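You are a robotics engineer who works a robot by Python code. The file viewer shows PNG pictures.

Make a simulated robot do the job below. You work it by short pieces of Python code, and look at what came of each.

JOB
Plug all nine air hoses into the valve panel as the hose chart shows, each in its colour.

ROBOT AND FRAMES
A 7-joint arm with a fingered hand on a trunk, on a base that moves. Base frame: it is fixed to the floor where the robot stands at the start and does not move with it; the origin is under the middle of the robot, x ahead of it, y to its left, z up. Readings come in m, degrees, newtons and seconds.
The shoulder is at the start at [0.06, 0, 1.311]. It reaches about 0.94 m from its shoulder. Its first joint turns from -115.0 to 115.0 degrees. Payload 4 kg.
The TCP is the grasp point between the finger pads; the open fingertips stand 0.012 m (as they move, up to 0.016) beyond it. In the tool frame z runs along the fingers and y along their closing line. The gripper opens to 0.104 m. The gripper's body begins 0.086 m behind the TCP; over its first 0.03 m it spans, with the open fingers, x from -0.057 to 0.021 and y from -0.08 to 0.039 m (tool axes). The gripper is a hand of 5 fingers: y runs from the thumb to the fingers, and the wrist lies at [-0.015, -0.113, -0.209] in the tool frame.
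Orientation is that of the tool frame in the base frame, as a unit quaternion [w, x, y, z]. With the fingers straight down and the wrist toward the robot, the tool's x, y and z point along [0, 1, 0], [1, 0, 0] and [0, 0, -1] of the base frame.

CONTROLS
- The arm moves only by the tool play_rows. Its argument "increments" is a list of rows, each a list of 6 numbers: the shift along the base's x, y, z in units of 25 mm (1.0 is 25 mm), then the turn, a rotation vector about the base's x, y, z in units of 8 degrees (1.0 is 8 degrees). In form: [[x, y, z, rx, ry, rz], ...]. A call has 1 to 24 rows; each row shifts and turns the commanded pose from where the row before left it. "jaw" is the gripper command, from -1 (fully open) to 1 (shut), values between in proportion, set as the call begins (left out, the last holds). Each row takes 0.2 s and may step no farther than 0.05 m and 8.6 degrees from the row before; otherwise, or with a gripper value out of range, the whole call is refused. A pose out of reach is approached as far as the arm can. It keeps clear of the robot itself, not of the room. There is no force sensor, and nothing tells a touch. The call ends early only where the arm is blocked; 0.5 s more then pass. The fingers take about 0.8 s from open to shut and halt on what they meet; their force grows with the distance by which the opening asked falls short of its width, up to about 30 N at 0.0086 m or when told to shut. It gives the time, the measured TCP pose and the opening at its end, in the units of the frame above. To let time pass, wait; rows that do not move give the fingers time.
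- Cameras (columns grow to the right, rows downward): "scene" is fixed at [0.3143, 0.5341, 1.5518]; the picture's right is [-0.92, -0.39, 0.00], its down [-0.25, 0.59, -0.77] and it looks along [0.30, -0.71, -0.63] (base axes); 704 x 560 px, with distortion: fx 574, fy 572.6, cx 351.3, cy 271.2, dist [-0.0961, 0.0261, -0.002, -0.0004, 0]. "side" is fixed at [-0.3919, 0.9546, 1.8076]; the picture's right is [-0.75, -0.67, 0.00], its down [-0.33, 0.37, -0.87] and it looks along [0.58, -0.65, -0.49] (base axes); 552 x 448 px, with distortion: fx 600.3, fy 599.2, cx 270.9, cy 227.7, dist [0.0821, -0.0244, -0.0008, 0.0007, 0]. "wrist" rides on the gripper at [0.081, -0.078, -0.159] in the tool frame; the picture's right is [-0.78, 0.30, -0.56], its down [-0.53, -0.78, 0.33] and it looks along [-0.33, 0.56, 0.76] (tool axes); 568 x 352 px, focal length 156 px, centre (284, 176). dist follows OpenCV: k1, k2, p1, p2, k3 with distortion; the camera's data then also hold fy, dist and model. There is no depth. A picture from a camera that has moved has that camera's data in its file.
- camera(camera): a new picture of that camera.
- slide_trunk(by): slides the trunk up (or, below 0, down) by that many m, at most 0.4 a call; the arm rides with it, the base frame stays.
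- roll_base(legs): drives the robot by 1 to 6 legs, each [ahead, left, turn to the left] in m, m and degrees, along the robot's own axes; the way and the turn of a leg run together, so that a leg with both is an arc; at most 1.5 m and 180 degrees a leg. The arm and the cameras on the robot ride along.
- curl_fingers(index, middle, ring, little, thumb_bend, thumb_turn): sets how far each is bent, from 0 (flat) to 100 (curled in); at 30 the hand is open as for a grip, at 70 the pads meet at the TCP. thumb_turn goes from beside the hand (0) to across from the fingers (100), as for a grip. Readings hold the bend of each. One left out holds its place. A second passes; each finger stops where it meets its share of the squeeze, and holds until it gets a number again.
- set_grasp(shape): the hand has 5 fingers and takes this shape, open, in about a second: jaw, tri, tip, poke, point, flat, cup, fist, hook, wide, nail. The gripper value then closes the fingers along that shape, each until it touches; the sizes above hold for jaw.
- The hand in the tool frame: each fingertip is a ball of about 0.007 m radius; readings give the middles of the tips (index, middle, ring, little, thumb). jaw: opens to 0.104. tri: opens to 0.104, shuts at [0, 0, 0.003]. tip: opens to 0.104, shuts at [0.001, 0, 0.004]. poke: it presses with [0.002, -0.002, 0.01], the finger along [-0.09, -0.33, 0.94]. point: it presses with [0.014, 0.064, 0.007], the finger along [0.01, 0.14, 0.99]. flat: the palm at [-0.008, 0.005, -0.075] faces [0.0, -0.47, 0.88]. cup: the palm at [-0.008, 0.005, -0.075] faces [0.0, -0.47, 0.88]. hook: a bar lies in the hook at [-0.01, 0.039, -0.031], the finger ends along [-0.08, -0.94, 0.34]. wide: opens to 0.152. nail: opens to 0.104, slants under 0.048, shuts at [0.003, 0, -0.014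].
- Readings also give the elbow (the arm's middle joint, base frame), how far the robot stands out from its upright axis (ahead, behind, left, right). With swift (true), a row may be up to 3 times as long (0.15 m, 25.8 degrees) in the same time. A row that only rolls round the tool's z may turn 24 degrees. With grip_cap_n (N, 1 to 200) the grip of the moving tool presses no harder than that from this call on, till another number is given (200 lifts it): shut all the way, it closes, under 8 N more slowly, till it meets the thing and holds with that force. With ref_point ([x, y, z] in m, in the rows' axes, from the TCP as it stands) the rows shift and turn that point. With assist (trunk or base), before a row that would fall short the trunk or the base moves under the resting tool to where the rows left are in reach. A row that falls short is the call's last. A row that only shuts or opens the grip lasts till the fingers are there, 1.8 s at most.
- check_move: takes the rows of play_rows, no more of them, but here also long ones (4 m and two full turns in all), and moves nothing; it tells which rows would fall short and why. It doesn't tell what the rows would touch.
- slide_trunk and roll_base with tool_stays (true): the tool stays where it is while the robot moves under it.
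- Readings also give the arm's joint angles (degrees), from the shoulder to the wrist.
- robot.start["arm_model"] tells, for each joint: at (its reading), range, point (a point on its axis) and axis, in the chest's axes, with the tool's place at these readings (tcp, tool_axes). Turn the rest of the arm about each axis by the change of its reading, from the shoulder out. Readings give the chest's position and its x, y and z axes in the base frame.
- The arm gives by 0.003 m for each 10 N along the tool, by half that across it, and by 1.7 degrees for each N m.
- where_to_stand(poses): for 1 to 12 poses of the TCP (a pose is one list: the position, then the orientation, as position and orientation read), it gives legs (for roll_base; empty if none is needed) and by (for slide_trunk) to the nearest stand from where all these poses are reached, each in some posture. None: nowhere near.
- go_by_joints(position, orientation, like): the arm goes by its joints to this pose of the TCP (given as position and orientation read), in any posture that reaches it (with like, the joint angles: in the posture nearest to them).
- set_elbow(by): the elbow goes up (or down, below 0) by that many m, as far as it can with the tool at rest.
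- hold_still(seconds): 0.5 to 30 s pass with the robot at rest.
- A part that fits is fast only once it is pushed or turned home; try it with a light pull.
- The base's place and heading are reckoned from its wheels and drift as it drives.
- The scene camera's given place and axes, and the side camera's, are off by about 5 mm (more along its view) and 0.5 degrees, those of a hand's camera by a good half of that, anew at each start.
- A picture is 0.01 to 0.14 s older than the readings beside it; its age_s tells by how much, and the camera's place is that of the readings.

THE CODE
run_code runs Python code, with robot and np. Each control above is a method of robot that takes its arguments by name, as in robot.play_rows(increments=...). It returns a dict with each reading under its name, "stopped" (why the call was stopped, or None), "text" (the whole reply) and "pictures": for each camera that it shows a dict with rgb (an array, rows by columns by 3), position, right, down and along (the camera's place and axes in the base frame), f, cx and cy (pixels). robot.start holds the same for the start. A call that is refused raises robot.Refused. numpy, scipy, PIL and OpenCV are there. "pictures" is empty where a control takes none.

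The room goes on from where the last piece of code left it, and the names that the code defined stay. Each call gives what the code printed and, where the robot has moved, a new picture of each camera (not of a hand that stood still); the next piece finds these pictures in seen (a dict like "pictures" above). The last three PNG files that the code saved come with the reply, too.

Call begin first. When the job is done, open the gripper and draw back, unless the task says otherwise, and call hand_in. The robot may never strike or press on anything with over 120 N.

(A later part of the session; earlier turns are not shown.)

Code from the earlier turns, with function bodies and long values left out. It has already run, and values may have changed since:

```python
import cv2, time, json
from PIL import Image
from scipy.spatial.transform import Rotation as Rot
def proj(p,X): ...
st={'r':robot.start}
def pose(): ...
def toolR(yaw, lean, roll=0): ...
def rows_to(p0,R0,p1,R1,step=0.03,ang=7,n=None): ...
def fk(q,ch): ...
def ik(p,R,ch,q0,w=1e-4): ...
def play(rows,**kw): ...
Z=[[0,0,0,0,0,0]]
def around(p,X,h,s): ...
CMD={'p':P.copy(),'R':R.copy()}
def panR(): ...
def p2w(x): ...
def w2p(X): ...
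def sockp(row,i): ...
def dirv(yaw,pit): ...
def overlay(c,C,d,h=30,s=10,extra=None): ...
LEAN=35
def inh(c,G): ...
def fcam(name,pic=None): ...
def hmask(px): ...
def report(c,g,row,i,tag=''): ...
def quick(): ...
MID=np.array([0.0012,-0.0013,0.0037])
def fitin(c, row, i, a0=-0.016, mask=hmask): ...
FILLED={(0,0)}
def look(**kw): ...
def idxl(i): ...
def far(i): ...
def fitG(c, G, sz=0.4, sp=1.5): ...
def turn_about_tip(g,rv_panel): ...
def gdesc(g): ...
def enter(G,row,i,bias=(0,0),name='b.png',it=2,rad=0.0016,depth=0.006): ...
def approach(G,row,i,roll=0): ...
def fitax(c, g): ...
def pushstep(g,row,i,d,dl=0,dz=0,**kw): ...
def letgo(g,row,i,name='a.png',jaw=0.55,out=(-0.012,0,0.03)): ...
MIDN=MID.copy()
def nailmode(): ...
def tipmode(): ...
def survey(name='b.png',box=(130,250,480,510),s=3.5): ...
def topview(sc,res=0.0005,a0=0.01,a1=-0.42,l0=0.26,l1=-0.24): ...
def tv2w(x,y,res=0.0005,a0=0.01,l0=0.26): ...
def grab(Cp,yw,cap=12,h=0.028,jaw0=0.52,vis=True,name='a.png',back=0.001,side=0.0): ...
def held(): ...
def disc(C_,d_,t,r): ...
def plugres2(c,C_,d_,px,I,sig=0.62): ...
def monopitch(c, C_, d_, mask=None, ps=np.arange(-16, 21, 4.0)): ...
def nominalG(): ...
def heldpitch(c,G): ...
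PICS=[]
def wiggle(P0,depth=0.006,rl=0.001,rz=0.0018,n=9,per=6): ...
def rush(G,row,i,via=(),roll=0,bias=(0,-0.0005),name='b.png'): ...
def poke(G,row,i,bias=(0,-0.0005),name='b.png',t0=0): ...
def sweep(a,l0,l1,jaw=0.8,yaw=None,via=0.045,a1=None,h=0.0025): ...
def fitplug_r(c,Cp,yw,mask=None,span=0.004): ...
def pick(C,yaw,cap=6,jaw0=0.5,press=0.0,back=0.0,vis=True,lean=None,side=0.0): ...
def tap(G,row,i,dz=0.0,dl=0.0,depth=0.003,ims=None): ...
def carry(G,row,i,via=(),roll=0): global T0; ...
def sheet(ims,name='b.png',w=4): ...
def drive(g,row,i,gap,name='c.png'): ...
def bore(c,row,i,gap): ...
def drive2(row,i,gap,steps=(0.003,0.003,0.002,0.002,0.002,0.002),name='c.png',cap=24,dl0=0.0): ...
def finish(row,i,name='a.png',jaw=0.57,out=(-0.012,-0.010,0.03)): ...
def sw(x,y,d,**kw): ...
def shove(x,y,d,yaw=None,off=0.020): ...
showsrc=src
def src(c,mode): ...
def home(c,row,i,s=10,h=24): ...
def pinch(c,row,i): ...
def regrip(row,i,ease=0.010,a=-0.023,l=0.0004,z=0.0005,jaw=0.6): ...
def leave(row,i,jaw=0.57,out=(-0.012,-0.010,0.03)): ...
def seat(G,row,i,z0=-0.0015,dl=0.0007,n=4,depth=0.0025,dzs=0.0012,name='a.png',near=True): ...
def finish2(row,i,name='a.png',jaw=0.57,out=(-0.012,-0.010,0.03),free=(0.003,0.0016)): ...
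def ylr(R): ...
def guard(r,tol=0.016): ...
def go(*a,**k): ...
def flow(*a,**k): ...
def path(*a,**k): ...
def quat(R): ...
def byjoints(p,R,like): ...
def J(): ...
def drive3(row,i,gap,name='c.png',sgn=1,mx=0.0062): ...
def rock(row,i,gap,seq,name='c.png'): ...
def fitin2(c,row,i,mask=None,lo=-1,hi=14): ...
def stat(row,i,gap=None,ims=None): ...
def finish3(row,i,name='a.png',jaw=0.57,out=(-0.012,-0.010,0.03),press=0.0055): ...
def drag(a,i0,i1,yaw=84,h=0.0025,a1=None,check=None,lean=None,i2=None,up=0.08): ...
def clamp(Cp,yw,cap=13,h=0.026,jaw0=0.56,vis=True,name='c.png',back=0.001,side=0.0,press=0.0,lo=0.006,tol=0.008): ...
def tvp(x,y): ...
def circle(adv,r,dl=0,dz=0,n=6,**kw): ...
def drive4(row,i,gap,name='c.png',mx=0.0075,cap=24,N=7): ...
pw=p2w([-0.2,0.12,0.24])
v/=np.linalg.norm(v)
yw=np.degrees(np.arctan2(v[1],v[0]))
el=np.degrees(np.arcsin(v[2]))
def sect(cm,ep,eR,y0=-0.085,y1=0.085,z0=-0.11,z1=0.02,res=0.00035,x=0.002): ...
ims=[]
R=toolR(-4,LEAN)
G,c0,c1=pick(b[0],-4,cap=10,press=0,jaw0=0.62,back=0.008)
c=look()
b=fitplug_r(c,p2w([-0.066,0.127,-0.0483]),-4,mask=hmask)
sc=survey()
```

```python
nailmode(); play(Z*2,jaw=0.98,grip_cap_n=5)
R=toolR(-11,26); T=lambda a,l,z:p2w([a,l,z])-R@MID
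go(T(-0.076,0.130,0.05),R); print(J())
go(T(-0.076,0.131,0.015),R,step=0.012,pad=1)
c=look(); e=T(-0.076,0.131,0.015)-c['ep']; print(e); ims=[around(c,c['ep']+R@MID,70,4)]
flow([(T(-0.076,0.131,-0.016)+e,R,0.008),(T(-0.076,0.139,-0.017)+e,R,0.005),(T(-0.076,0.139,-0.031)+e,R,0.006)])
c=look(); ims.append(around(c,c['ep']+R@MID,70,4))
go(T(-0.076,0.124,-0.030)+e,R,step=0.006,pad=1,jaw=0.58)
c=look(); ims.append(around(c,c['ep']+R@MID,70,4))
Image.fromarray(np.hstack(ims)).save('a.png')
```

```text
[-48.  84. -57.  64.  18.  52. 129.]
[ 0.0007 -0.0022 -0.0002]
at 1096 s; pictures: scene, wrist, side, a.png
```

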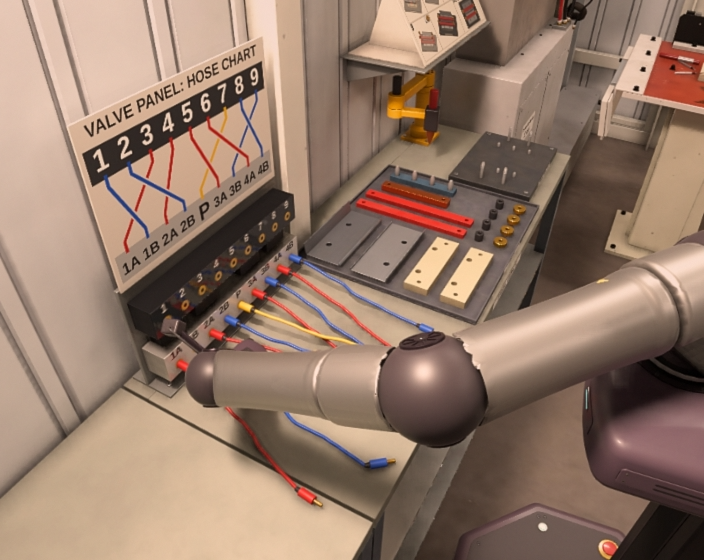

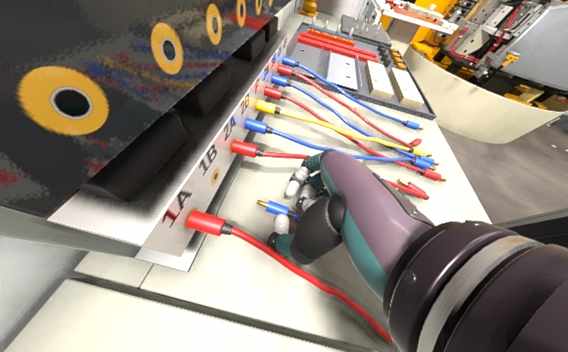

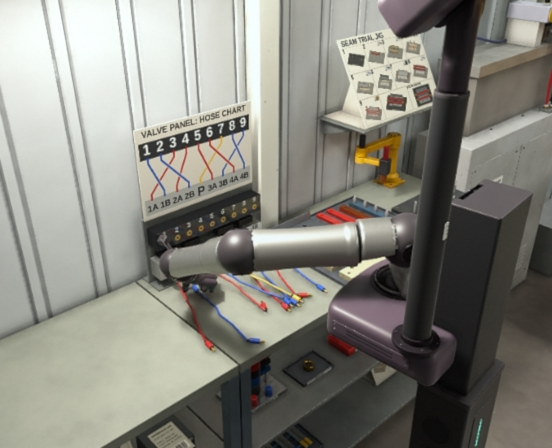

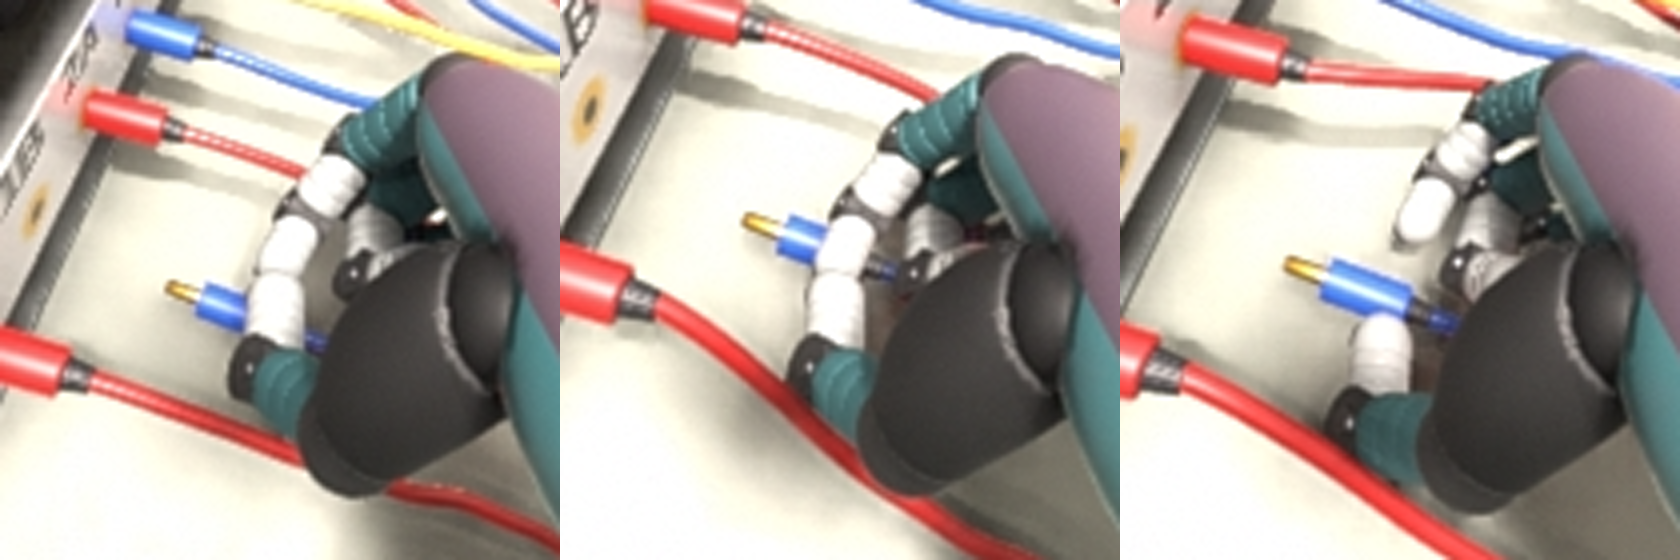

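```python
G=clamp(b[0],-11,lo=0.001,h=0.018,jaw0=0.58,back=0.0085)
carry(G,0,1,via=[(-0.067,0.130,-0.012),(-0.067,0.130,0.02),(-0.05,0.126,0.012)],roll=2); print(J())
c=look(); g,x=fitG(c,G); report(c,g,0,1); print(np.round(x,1),pinch(c,0,1))
Image.fromarray(overlay(c,*inh(c,g),h=60,s=6,extra=[p2w(sockp(0,1))])).save('a.png')
```

```text
refit [ 0.1 -0.1  0. ] -0.9 1.3
 low refit [-0.6 -3.7  0. ] -0.4 1.38
 pick err [ 0.  -4.3  1.6]
 at bench: mid-plug mm [-7.9  2.5  1.9] cmd-est [ 0.1 -2.5 -1.1]
 closed [ 0.0032  0.0102 -0.0134] [ 0.0027 -0.0133 -0.0158] plug-MID (f,l,u) [ 8.3 -0.9 -1.9]
 gripped sep 0.0235 fit [0.1 0.3 0.  1.2 0. ]
[-41.  90. -54.  55.  18.  47. 128.]
 tip(a,l,z)mm [-6.9  3.5 -1.4] yaw,pitch [-0.2 -0.2] cmd-est [ 1.2 -2.5 -0.2] gw 0.0079 n 4
[ 0.   0.1  0.  -0.8  0. ] [-0.0418  0.0041  0.0006]
at 1105 s; pictures: scene, wrist, side, c.png, a.png
```

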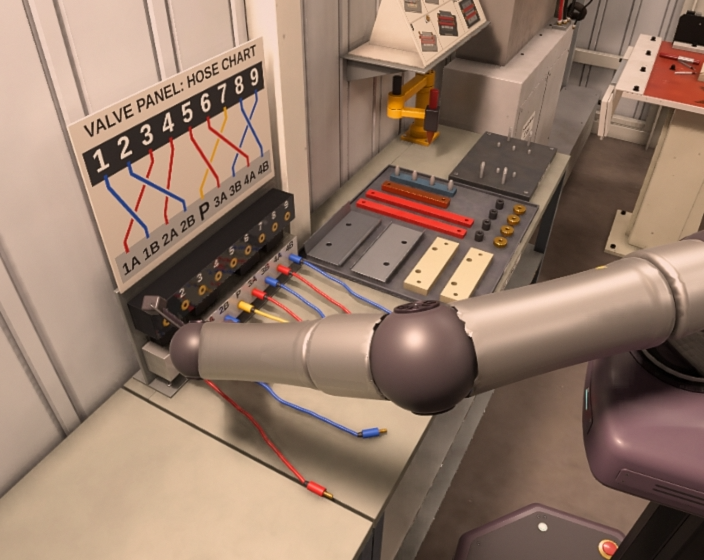

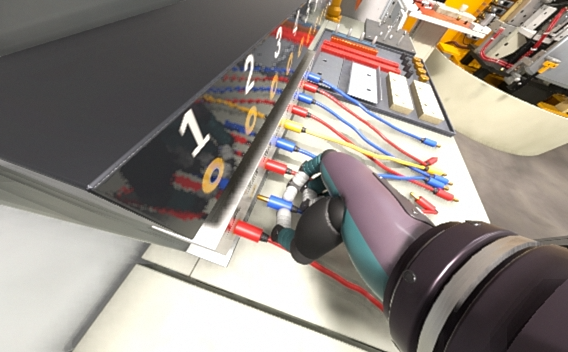

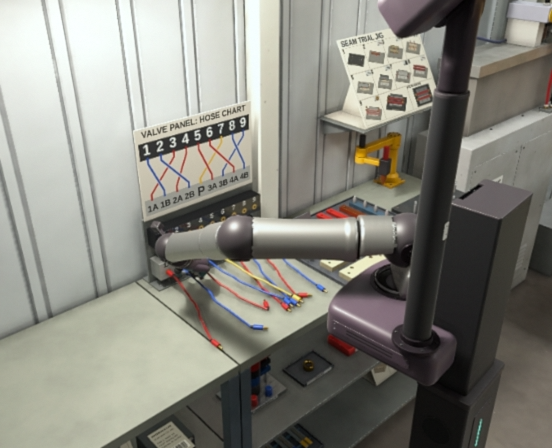

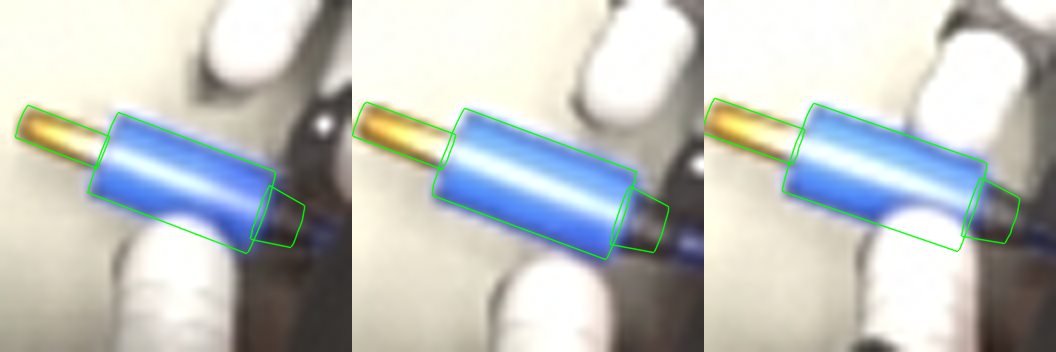

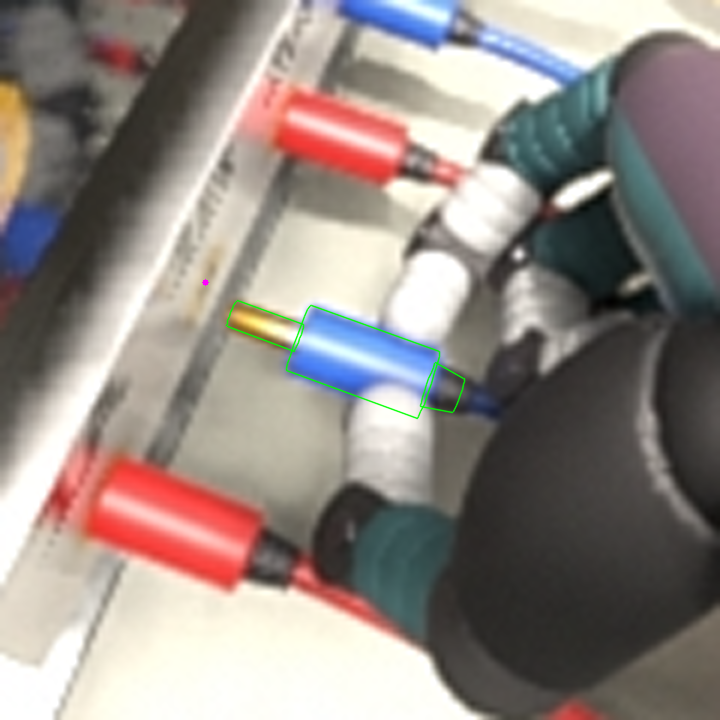

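```python
g,gap=seat(g,0,1,z0=-0.001,dl=0.0003,n=3)
```

```text
before tip(a,l,z)mm [-6.8  3.6 -1.3] yaw,pitch [-0.2 -0.2] cmd-est [ 1.1 -2.5 -0.3] gw 0.0079 n 4
   in-hand [ 0.1  0.1  0.  -0.1  0. ]
near   tip(a,l,z)mm [-2.3  2.  -0.5] yaw,pitch [-0.  -0.2] cmd-est [-0.1 -3.9 -0.8] gw 0.0079 n 1
   gap 11.3 tip [ 2.2 -1.1 -1.7] slip [-0.2  0.  -0.7] lead [-0.  -2.4 -0. ] sep 0.0235 t 4.6
at 1108 s; pictures: scene, wrist, side, a.png
```

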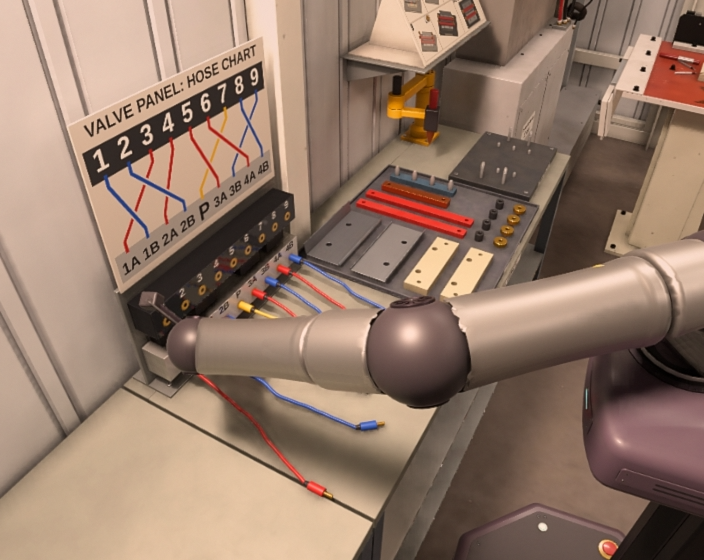

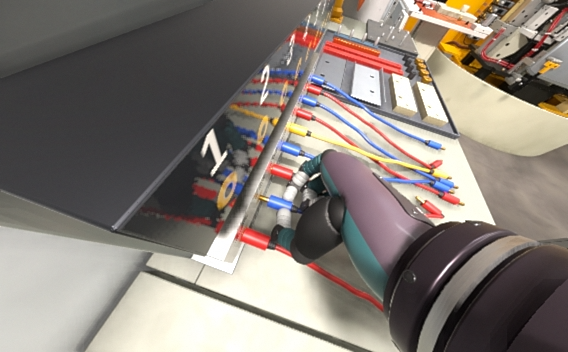

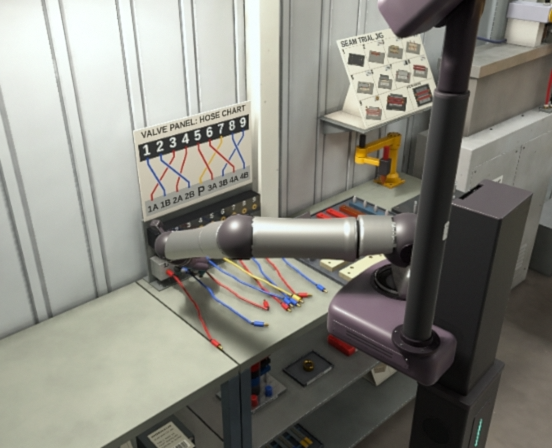

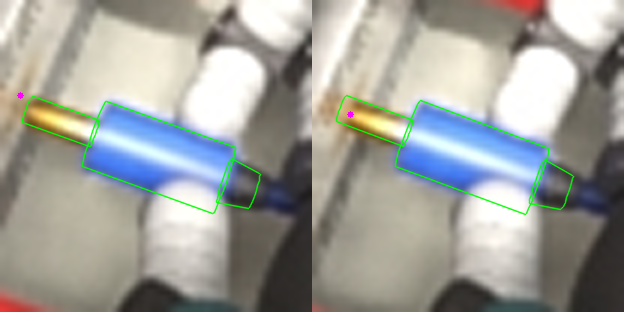

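```python
FREE=(CMD['p']-PICS[-1]['ep'])@panR()
gap=rock(0,1,gap,[(2.5,0.7,0.8),(2.5,0.2,0.4)])
c=PICS[-1]; Image.fromarray(around(c,p2w(sockp(0,1)+[-0.02,0,0]),55,7)).save('a.png')
```

```text
gap,lat,yaw [ 9.3 -0.7 -0.6] mid lat -0.5 pinch [-30.4   0.    1.5] lead [ 0.4 -1.8 -0.4] sep 0.0235
  gap,lat,yaw [ 6.4 -0.6 -0.8] mid lat -0.3 pinch [-27.4   0.3   1.6] lead [-0.2 -1.9 -0.1] sep 0.0215
at 1109 s; pictures: scene, wrist, side, c.png, a.png
```

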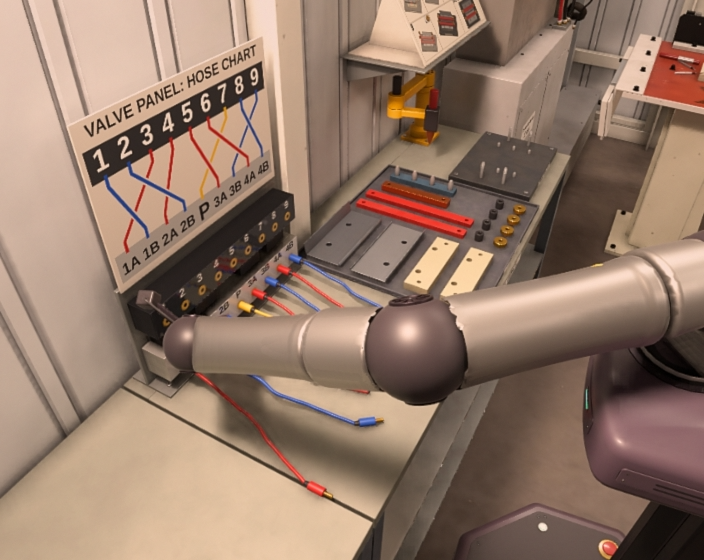

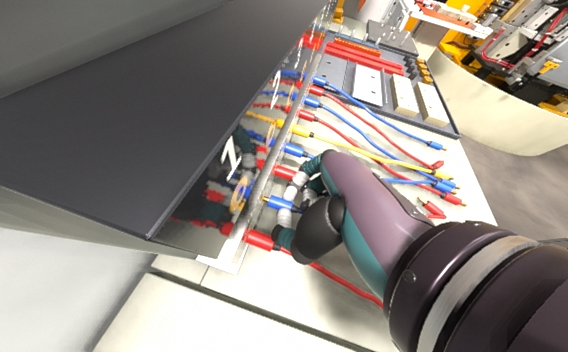

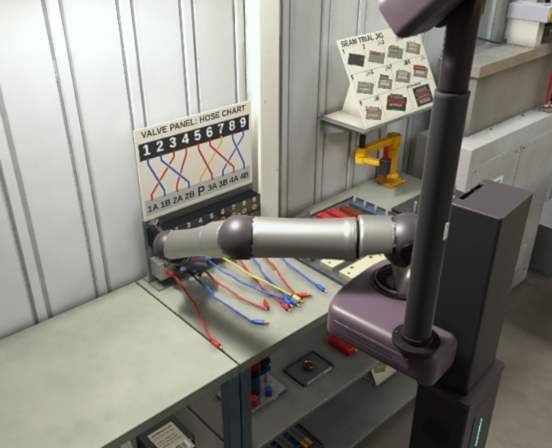

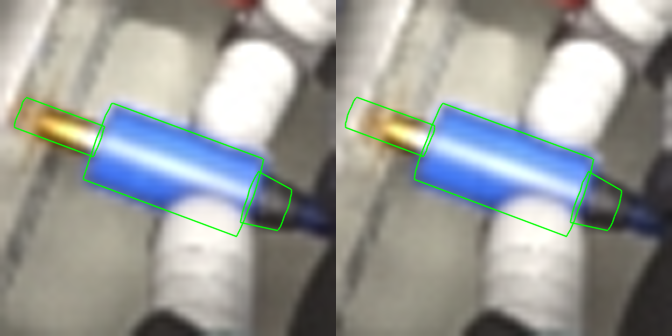

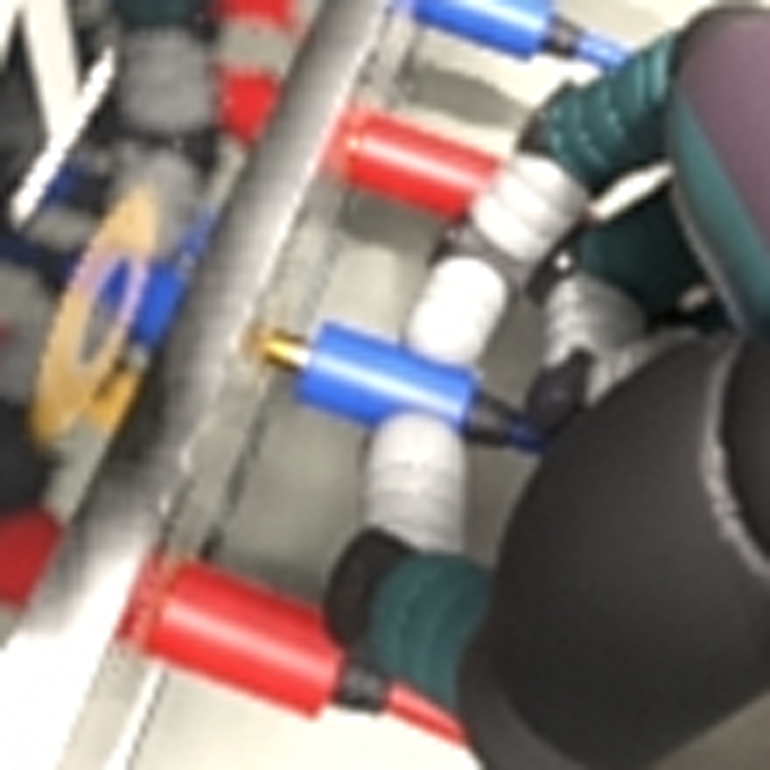

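```python
gap=drive4(0,1,gap,mx=0.0065,N=5)
c=PICS[-1]; Image.fromarray(around(c,p2w(sockp(0,1)+[-0.02,0,0]),55,7)).save('a.png')
```

```text
gap,lat,yaw [ 5.  -1.5 -0.6] mid lat -1.4 pinch [-25.7  -0.5   1.8] lead [ 1.7 -0.6 -0.2] sep 0.0208
  gap,lat,yaw [ 4.1 -0.3  0.1] mid lat -0.3 pinch [-24.    0.8   2.1] lead [ 3.5 -1.3 -0.6] sep 0.0222
  gap,lat,yaw [ 1.8 -1.3 -0.1] mid lat -1.3 pinch [-21.1   0.3   3.3] lead [ 3.5 -0.4 -1.7] sep 0.0212
  gap,lat,yaw [ 0.6 -1.4 -0. ] mid lat -1.4 pinch [-19.8  -0.    2.9] lead [ 5.2  0.3 -1.4] sep 0.0219
at 1117 s; pictures: scene, wrist, side, c.png, a.png
```

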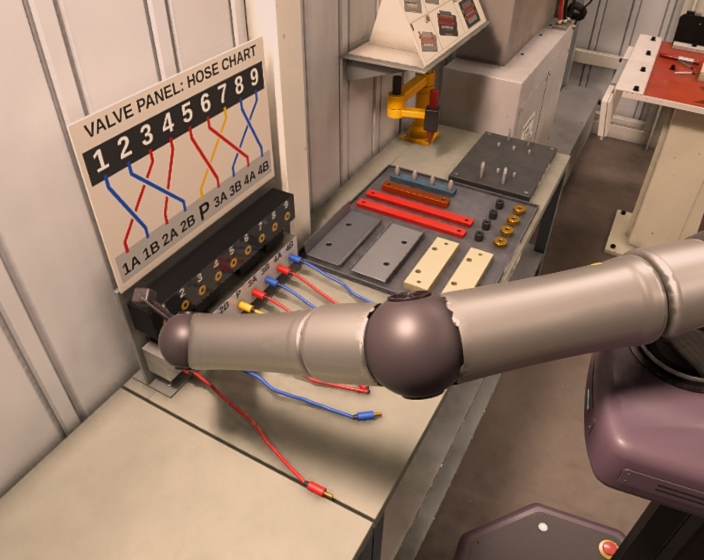

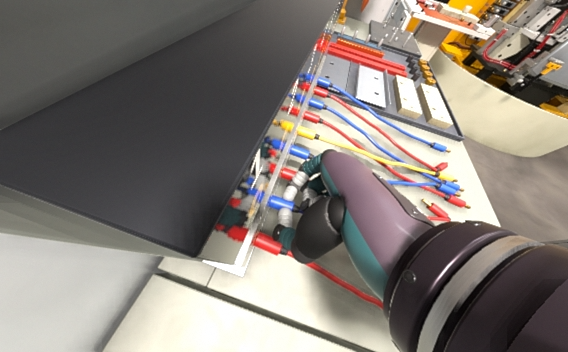

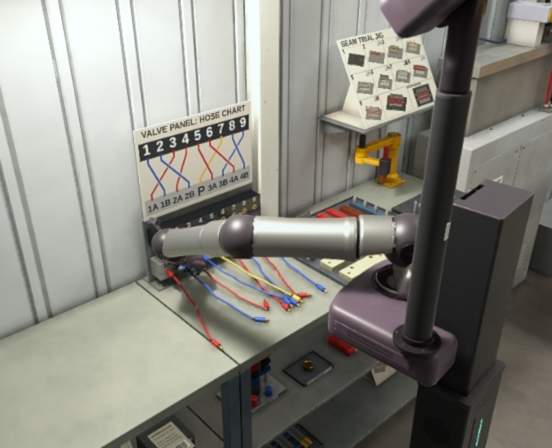

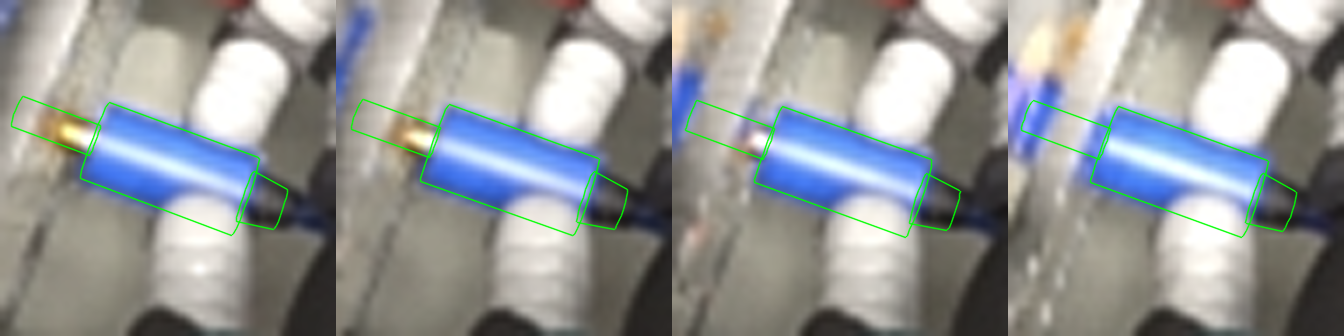

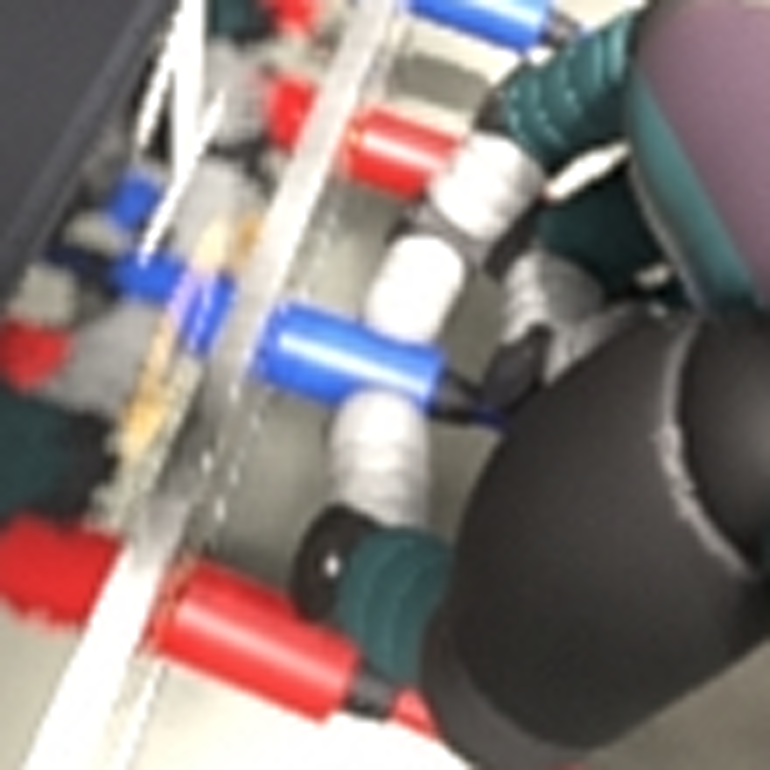

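```python
ims=[]
circle(0.002,0.0012,jaw=1,grip_cap_n=24); stat(0,1,0,ims)
ld=(CMD['p']-PICS[-1]['ep'])@panR()
go(CMD['p']+panR()@[FREE[0]-ld[0]-0.006,(FREE[1]-ld[1])*0.7,0],step=0.003,pad=1,jaw=1,grip_cap_n=14); stat(0,1,0,ims)
Image.fromarray(np.hstack(ims)).save('a.png')
```

```text
gap,lat,yaw [-0.9 -2.  -0.5] mid lat -1.9 pinch [-17.9  -0.7   2.5] lead [ 5.4  1.  -0.9] sep 0.0215
  gap,lat,yaw [ 0.4 -1.   1.8] mid lat -1.5 pinch [-23.5  -1.4   2.4] lead [-0.4 -0.6 -0.8] sep 0.0235
at 1120 s; pictures: scene, wrist, side, a.png
```

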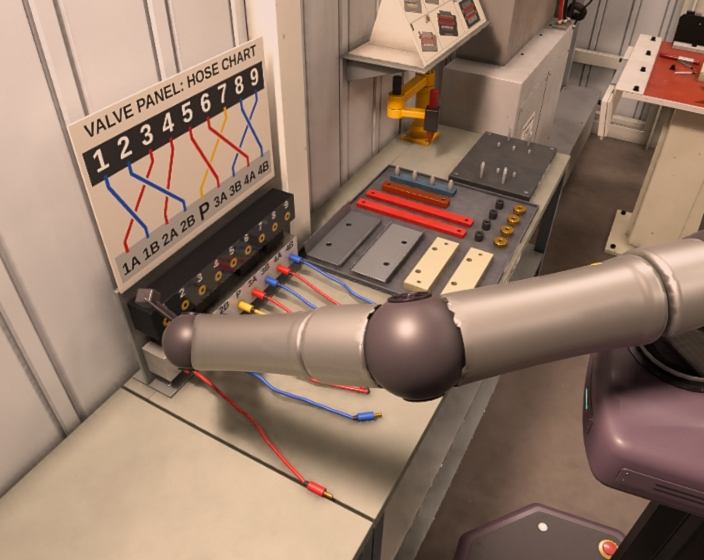

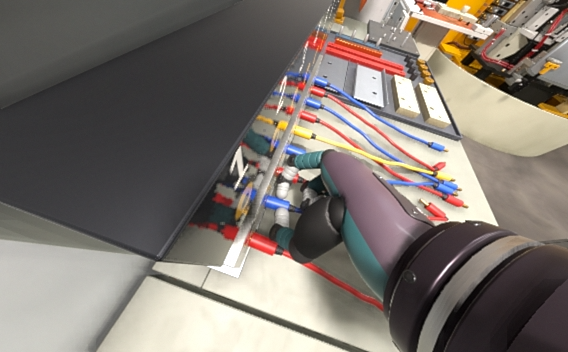

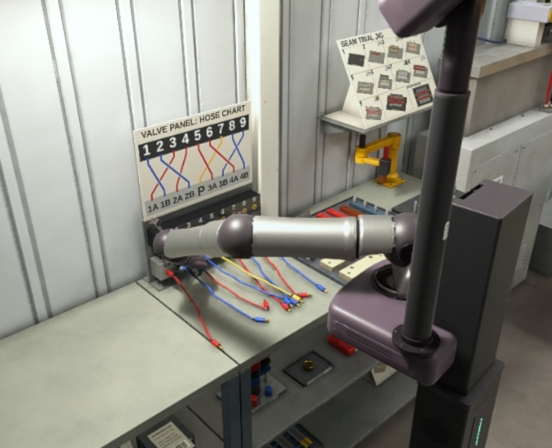

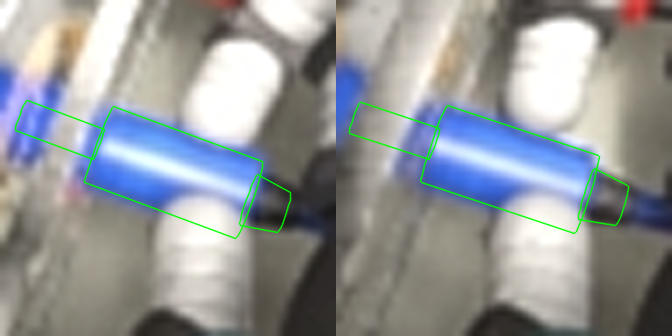

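```python
go(CMD['p']+panR()@[0.003,0,0])
play(Z*2,jaw=0.66); FILLED.add((0,1))
go(CMD['p']+panR()@[-0.006,0,0.012],step=0.004)
go(CMD['p']+panR()@[-0.03,0,0.035],step=0.01,pad=1)
c=look(); print(np.round(w2p(c['position'])*1000))
for i in range(5): print(i,np.round(fitin(c,0,i,-0.0135)[0],1))
Image.fromarray(np.hstack([home(c,0,i,s=7) for i in range(4)])).save('a.png')
sc=survey()
```

```text
[-46. 192. 212.]
0 [ 0.3  0.  -0.6]
1 [-0.2 -0.3  0.2]
2 [-0.1 -0.6  0.1]
3 [ 0.2 -0.6 -1.8]
4 [ 0.4 -1.   1.9]
at 1130 s; pictures: scene, wrist, side, a.png, b.png
```

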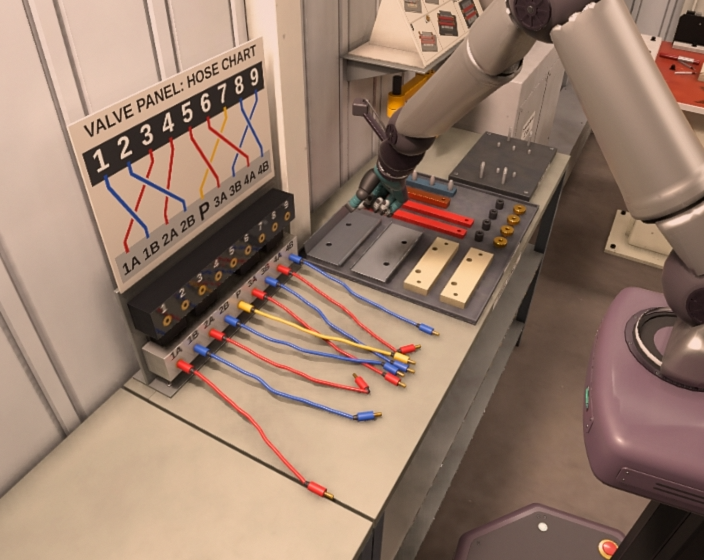

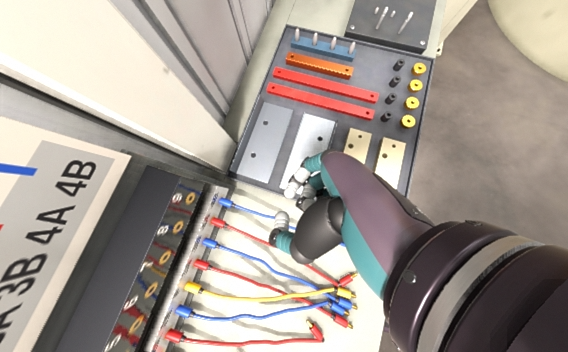

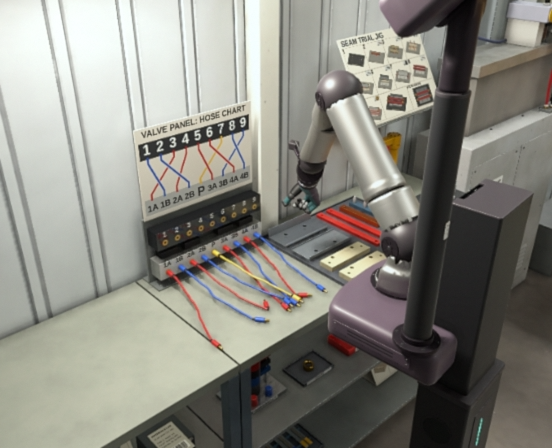

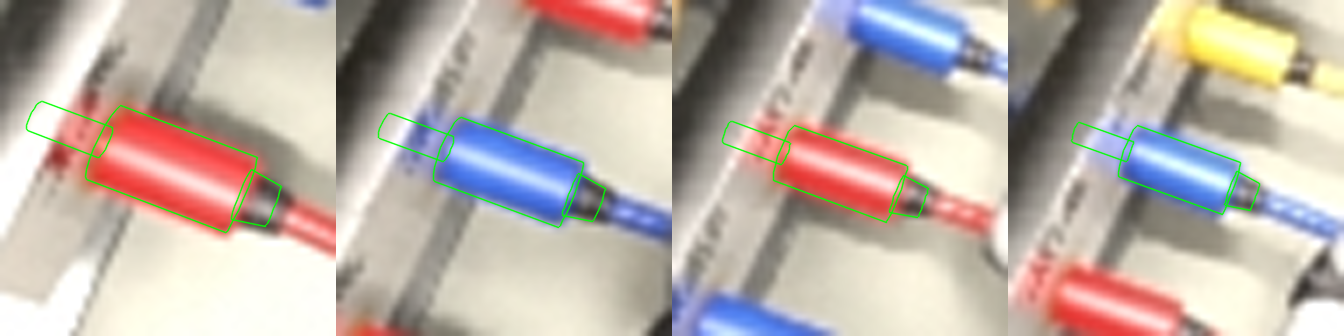

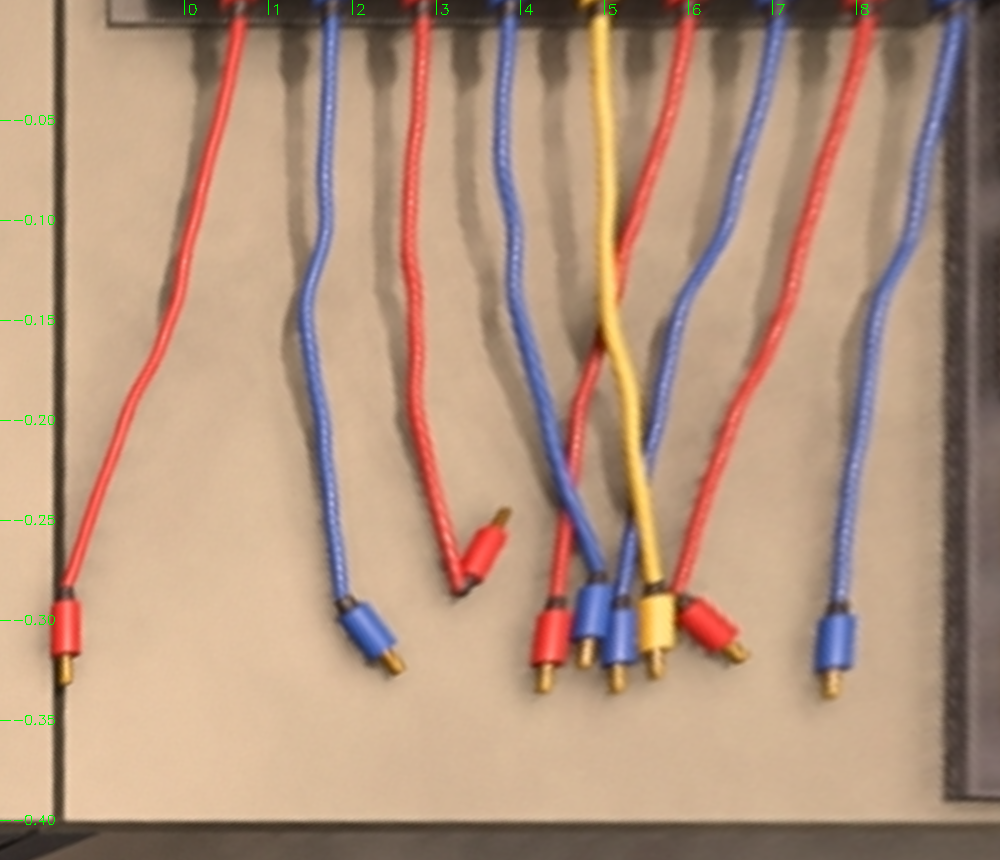

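```python
def push2(p0,p1,yaw=84,lean=20,jaw=0.9,h=0.0025,up=0.06,mids=()):
    # p0,p1: (a, idx) of the pinch's middle
    R=toolR(yaw,lean); T=lambda q,h:p2w([q[0],idxl(q[1]),-0.0483+h])-R@MID
    go(T(p0,up),R,jaw=jaw,grip_cap_n=5); go(T(p0,0.02),R,step=0.015,pad=1)
    c=quick(); e=T(p0,0.02)-c['ep']; assert np.linalg.norm(e)<0.008
    go(T(p0,h)+e,R,step=0.006); pl=p0
    for q in list(mids)+[p1]:
        go(T(q,h)+e,R,step=0.008,pad=int(q is p1)); d=T(pl,h)-T(q,h); pl=q
    d*=0.004/np.linalg.norm(d)
    go(T(p1,h)+e+d,R); go(T(p1,0.03)+e+d,R,step=0.01); go(T(p1,up)+e+d,R,step=0.02)
def top(name='b.png'):
    sc=fcam('scene'); Image.fromarray(topview(sc,l0=0.34,l1=-0.24)).save(name); return sc
showsrc('tv2w')
tipmode()
go(p2w([-0.25,-0.05,0.10]),toolR(84,20)); print(J())
push2((-0.312,3.0),(-0.310,1.25)); print(J())
go(p2w([-0.28,-0.05,0.14]),toolR(84,20),pad=1)
sc=fcam('scene'); Image.fromarray(topview(sc)).save('b.png')
```

```text
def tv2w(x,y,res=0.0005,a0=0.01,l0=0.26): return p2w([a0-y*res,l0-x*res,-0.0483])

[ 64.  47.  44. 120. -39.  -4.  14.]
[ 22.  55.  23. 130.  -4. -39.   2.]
at 1148 s; pictures: scene, wrist, side, b.png
```

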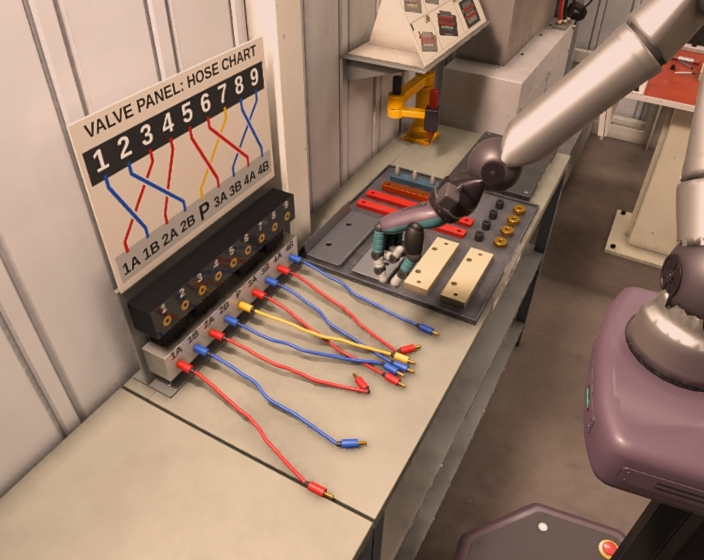

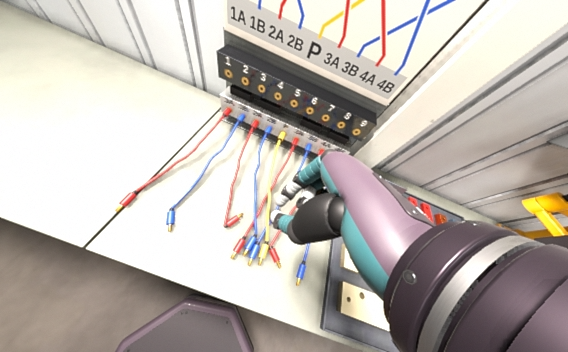

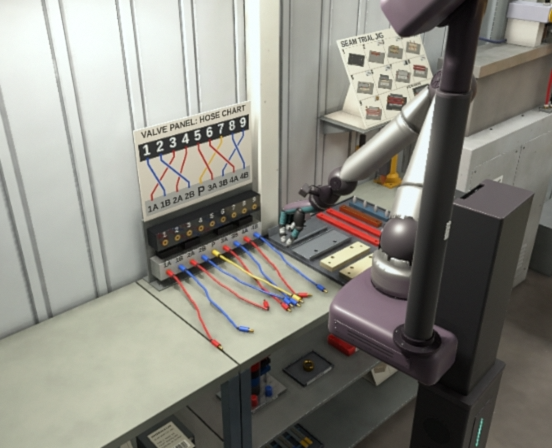

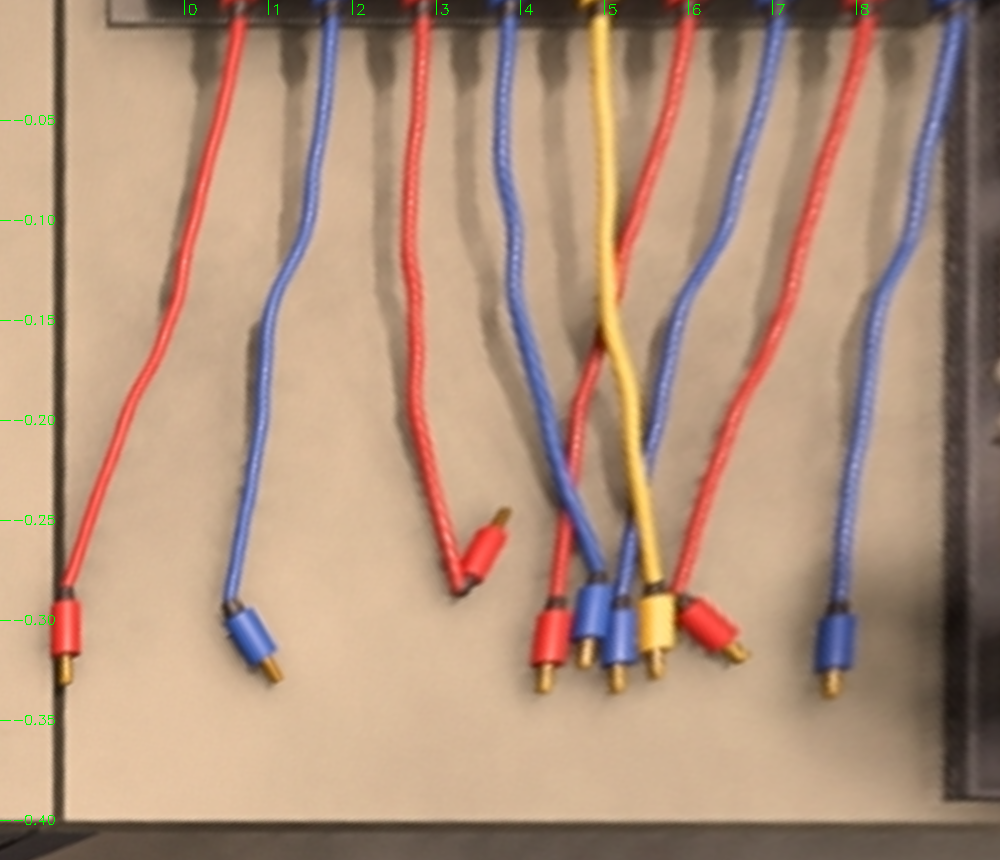

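```python
print(J())
Cp=tvp(252,637); Rp=toolR(207,26); pp=Cp+[0,0,0.05]-Rp@MIDN
print('wrist',w2p(pp+Rp@[-0.015,-0.113,-0.209]),'cam',w2p(pp+Rp@[0.081,-0.078,-0.159]))
def chain(W,step=0.05,ang=8):
    rows=[];p,R=CMD['p'],CMD['R']
    for q,Rq in W: rows+=rows_to(p,R,q,Rq,n=max(1,int(np.ceil(np.degrees(Rot.from_matrix(Rq@R.T).magnitude())/30)))); p,R=q,Rq
    return rows
W=[(p2w([-0.3,0.08,0.08]),toolR(140,26)),(pp,Rp),(pp-[0,0,0.05],Rp)]
print(robot.check_move(increments=chain(W))['text'])
W+=[(p2w([-0.22,0.14,0.11]),toolR(170,26)),(p2w([-0.22,0.14,0.11]),toolR(84,26)),(p2w([-0.2,0.15,0.11]),toolR(-6,26,24)),(p2w([-0.015,0.168,0.09]),toolR(-6,26,24))]
print(robot.check_move(increments=chain(W))['text'])
ch=np.array(st['r']['chest position']); q=J().astype(float)
p,R=CMD['p'],CMD['R']
for pq,Rq in W:
    for f in np.linspace(0.2,1,5):
        q,e=ik(p+(pq-p)*f,Rot.from_rotvec(Rot.from_matrix(Rq@R.T).as_rotvec()*f).as_matrix()@R,ch,q,w=1e-3)
    p,R=pq,Rq; print(np.round(q),round(e,4),np.round(w2p(fk(q,ch)[2][3]),2))
```

```text
[ 75.  42.  54. 125. -38.   0.  13.]
wrist [-0.1663  0.0969  0.1688] cam [-0.2761  0.0671  0.1659]
every row is in reach
fingertips at the last pose, as now bent (base frame): [[0.501, 0.071, 0.772], [0.535, 0.073, 0.814], [0.552, 0.078, 0.814], [0.565, 0.083, 0.815], [0.511, 0.053, 0.773]]
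every row is in reach
fingertips at the last pose, as now bent (base frame): [[0.812, 0.057, 0.921], [0.781, 0.056, 0.965], [0.763, 0.061, 0.966], [0.749, 0.063, 0.967], [0.813, 0.076, 0.93]]
[ 64.  81.  70. 105. -42.  42. -29.] 0.0015 [-0.51 -0.3   0.39]
[ 31.  96.  69.  74. -47.  83. -75.] 0.0013 [-0.38 -0.15  0.3 ]
[ 29. 101.  67.  69. -49.  81. -79.] 0.0001 [-0.37 -0.14  0.27]
[ 38.  86.  77.  71. -37.  74. -51.] 0.0005 [-0.39 -0.19  0.36]
[ 28.  44.  34. 117.  -4. -15.   9.] 0.0059 [-0.47 -0.1   0.59]
[  0.  43.  26. 104. 113. -43.   1.] 0.0023 [-0.46  0.02  0.59]
[  0.  67.  29.  60. 120. -55. -26.] 0.0018 [-0.37  0.03  0.47]
at 1148 s; pictures: scene, wrist, side
```

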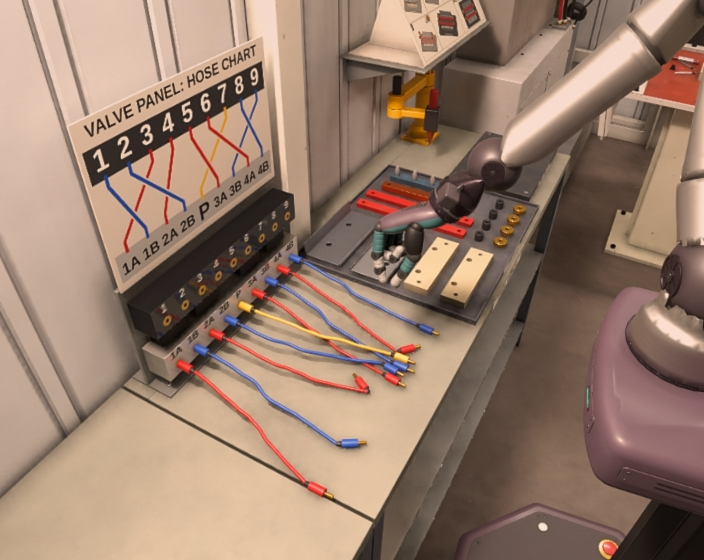

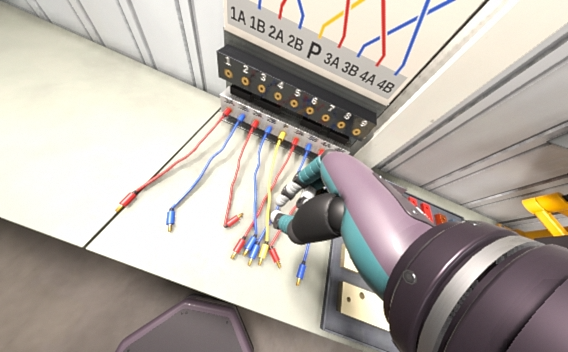

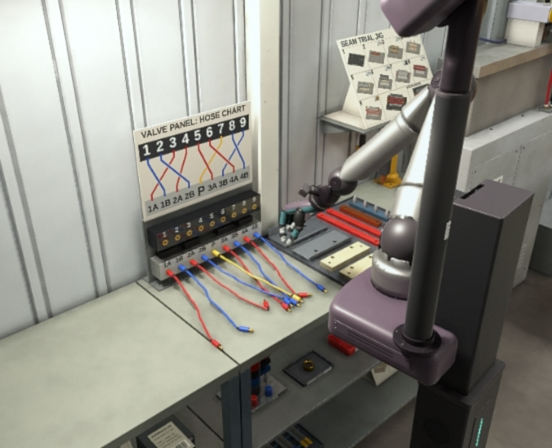

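```python
nailmode()
go(p2w([-0.3,0.08,0.08]),toolR(140,26)); print(J())
go(pp,Rp,jaw=0.56,pad=1); print(J(),st['r']['elbow'])
c=look(); print(c['n'],np.round((CMD['p']-c['ep'])*1000,1)); b=fitplug_r(c,Cp,207,mask=hmask); print(np.round((b[0]-Cp)*1000,1),b[1:])
Image.fromarray(overlay(c,b[0],dirv(b[1],0),h=40,s=7)).save('a.png')
```

```text
[ 65.  82.  71. 106. -44.  42. -27.]
[ 31.  96.  71.  75. -48.  84. -74.] [0.4191, -0.2201, 1.1324]
0 [-0.8 -0.1 -2.2]
[ 2.7 -2.2  0. ] (np.float64(205.84214625760197), np.float64(0.7271379126524734))
at 1156 s; pictures: scene, wrist, side, a.png
```

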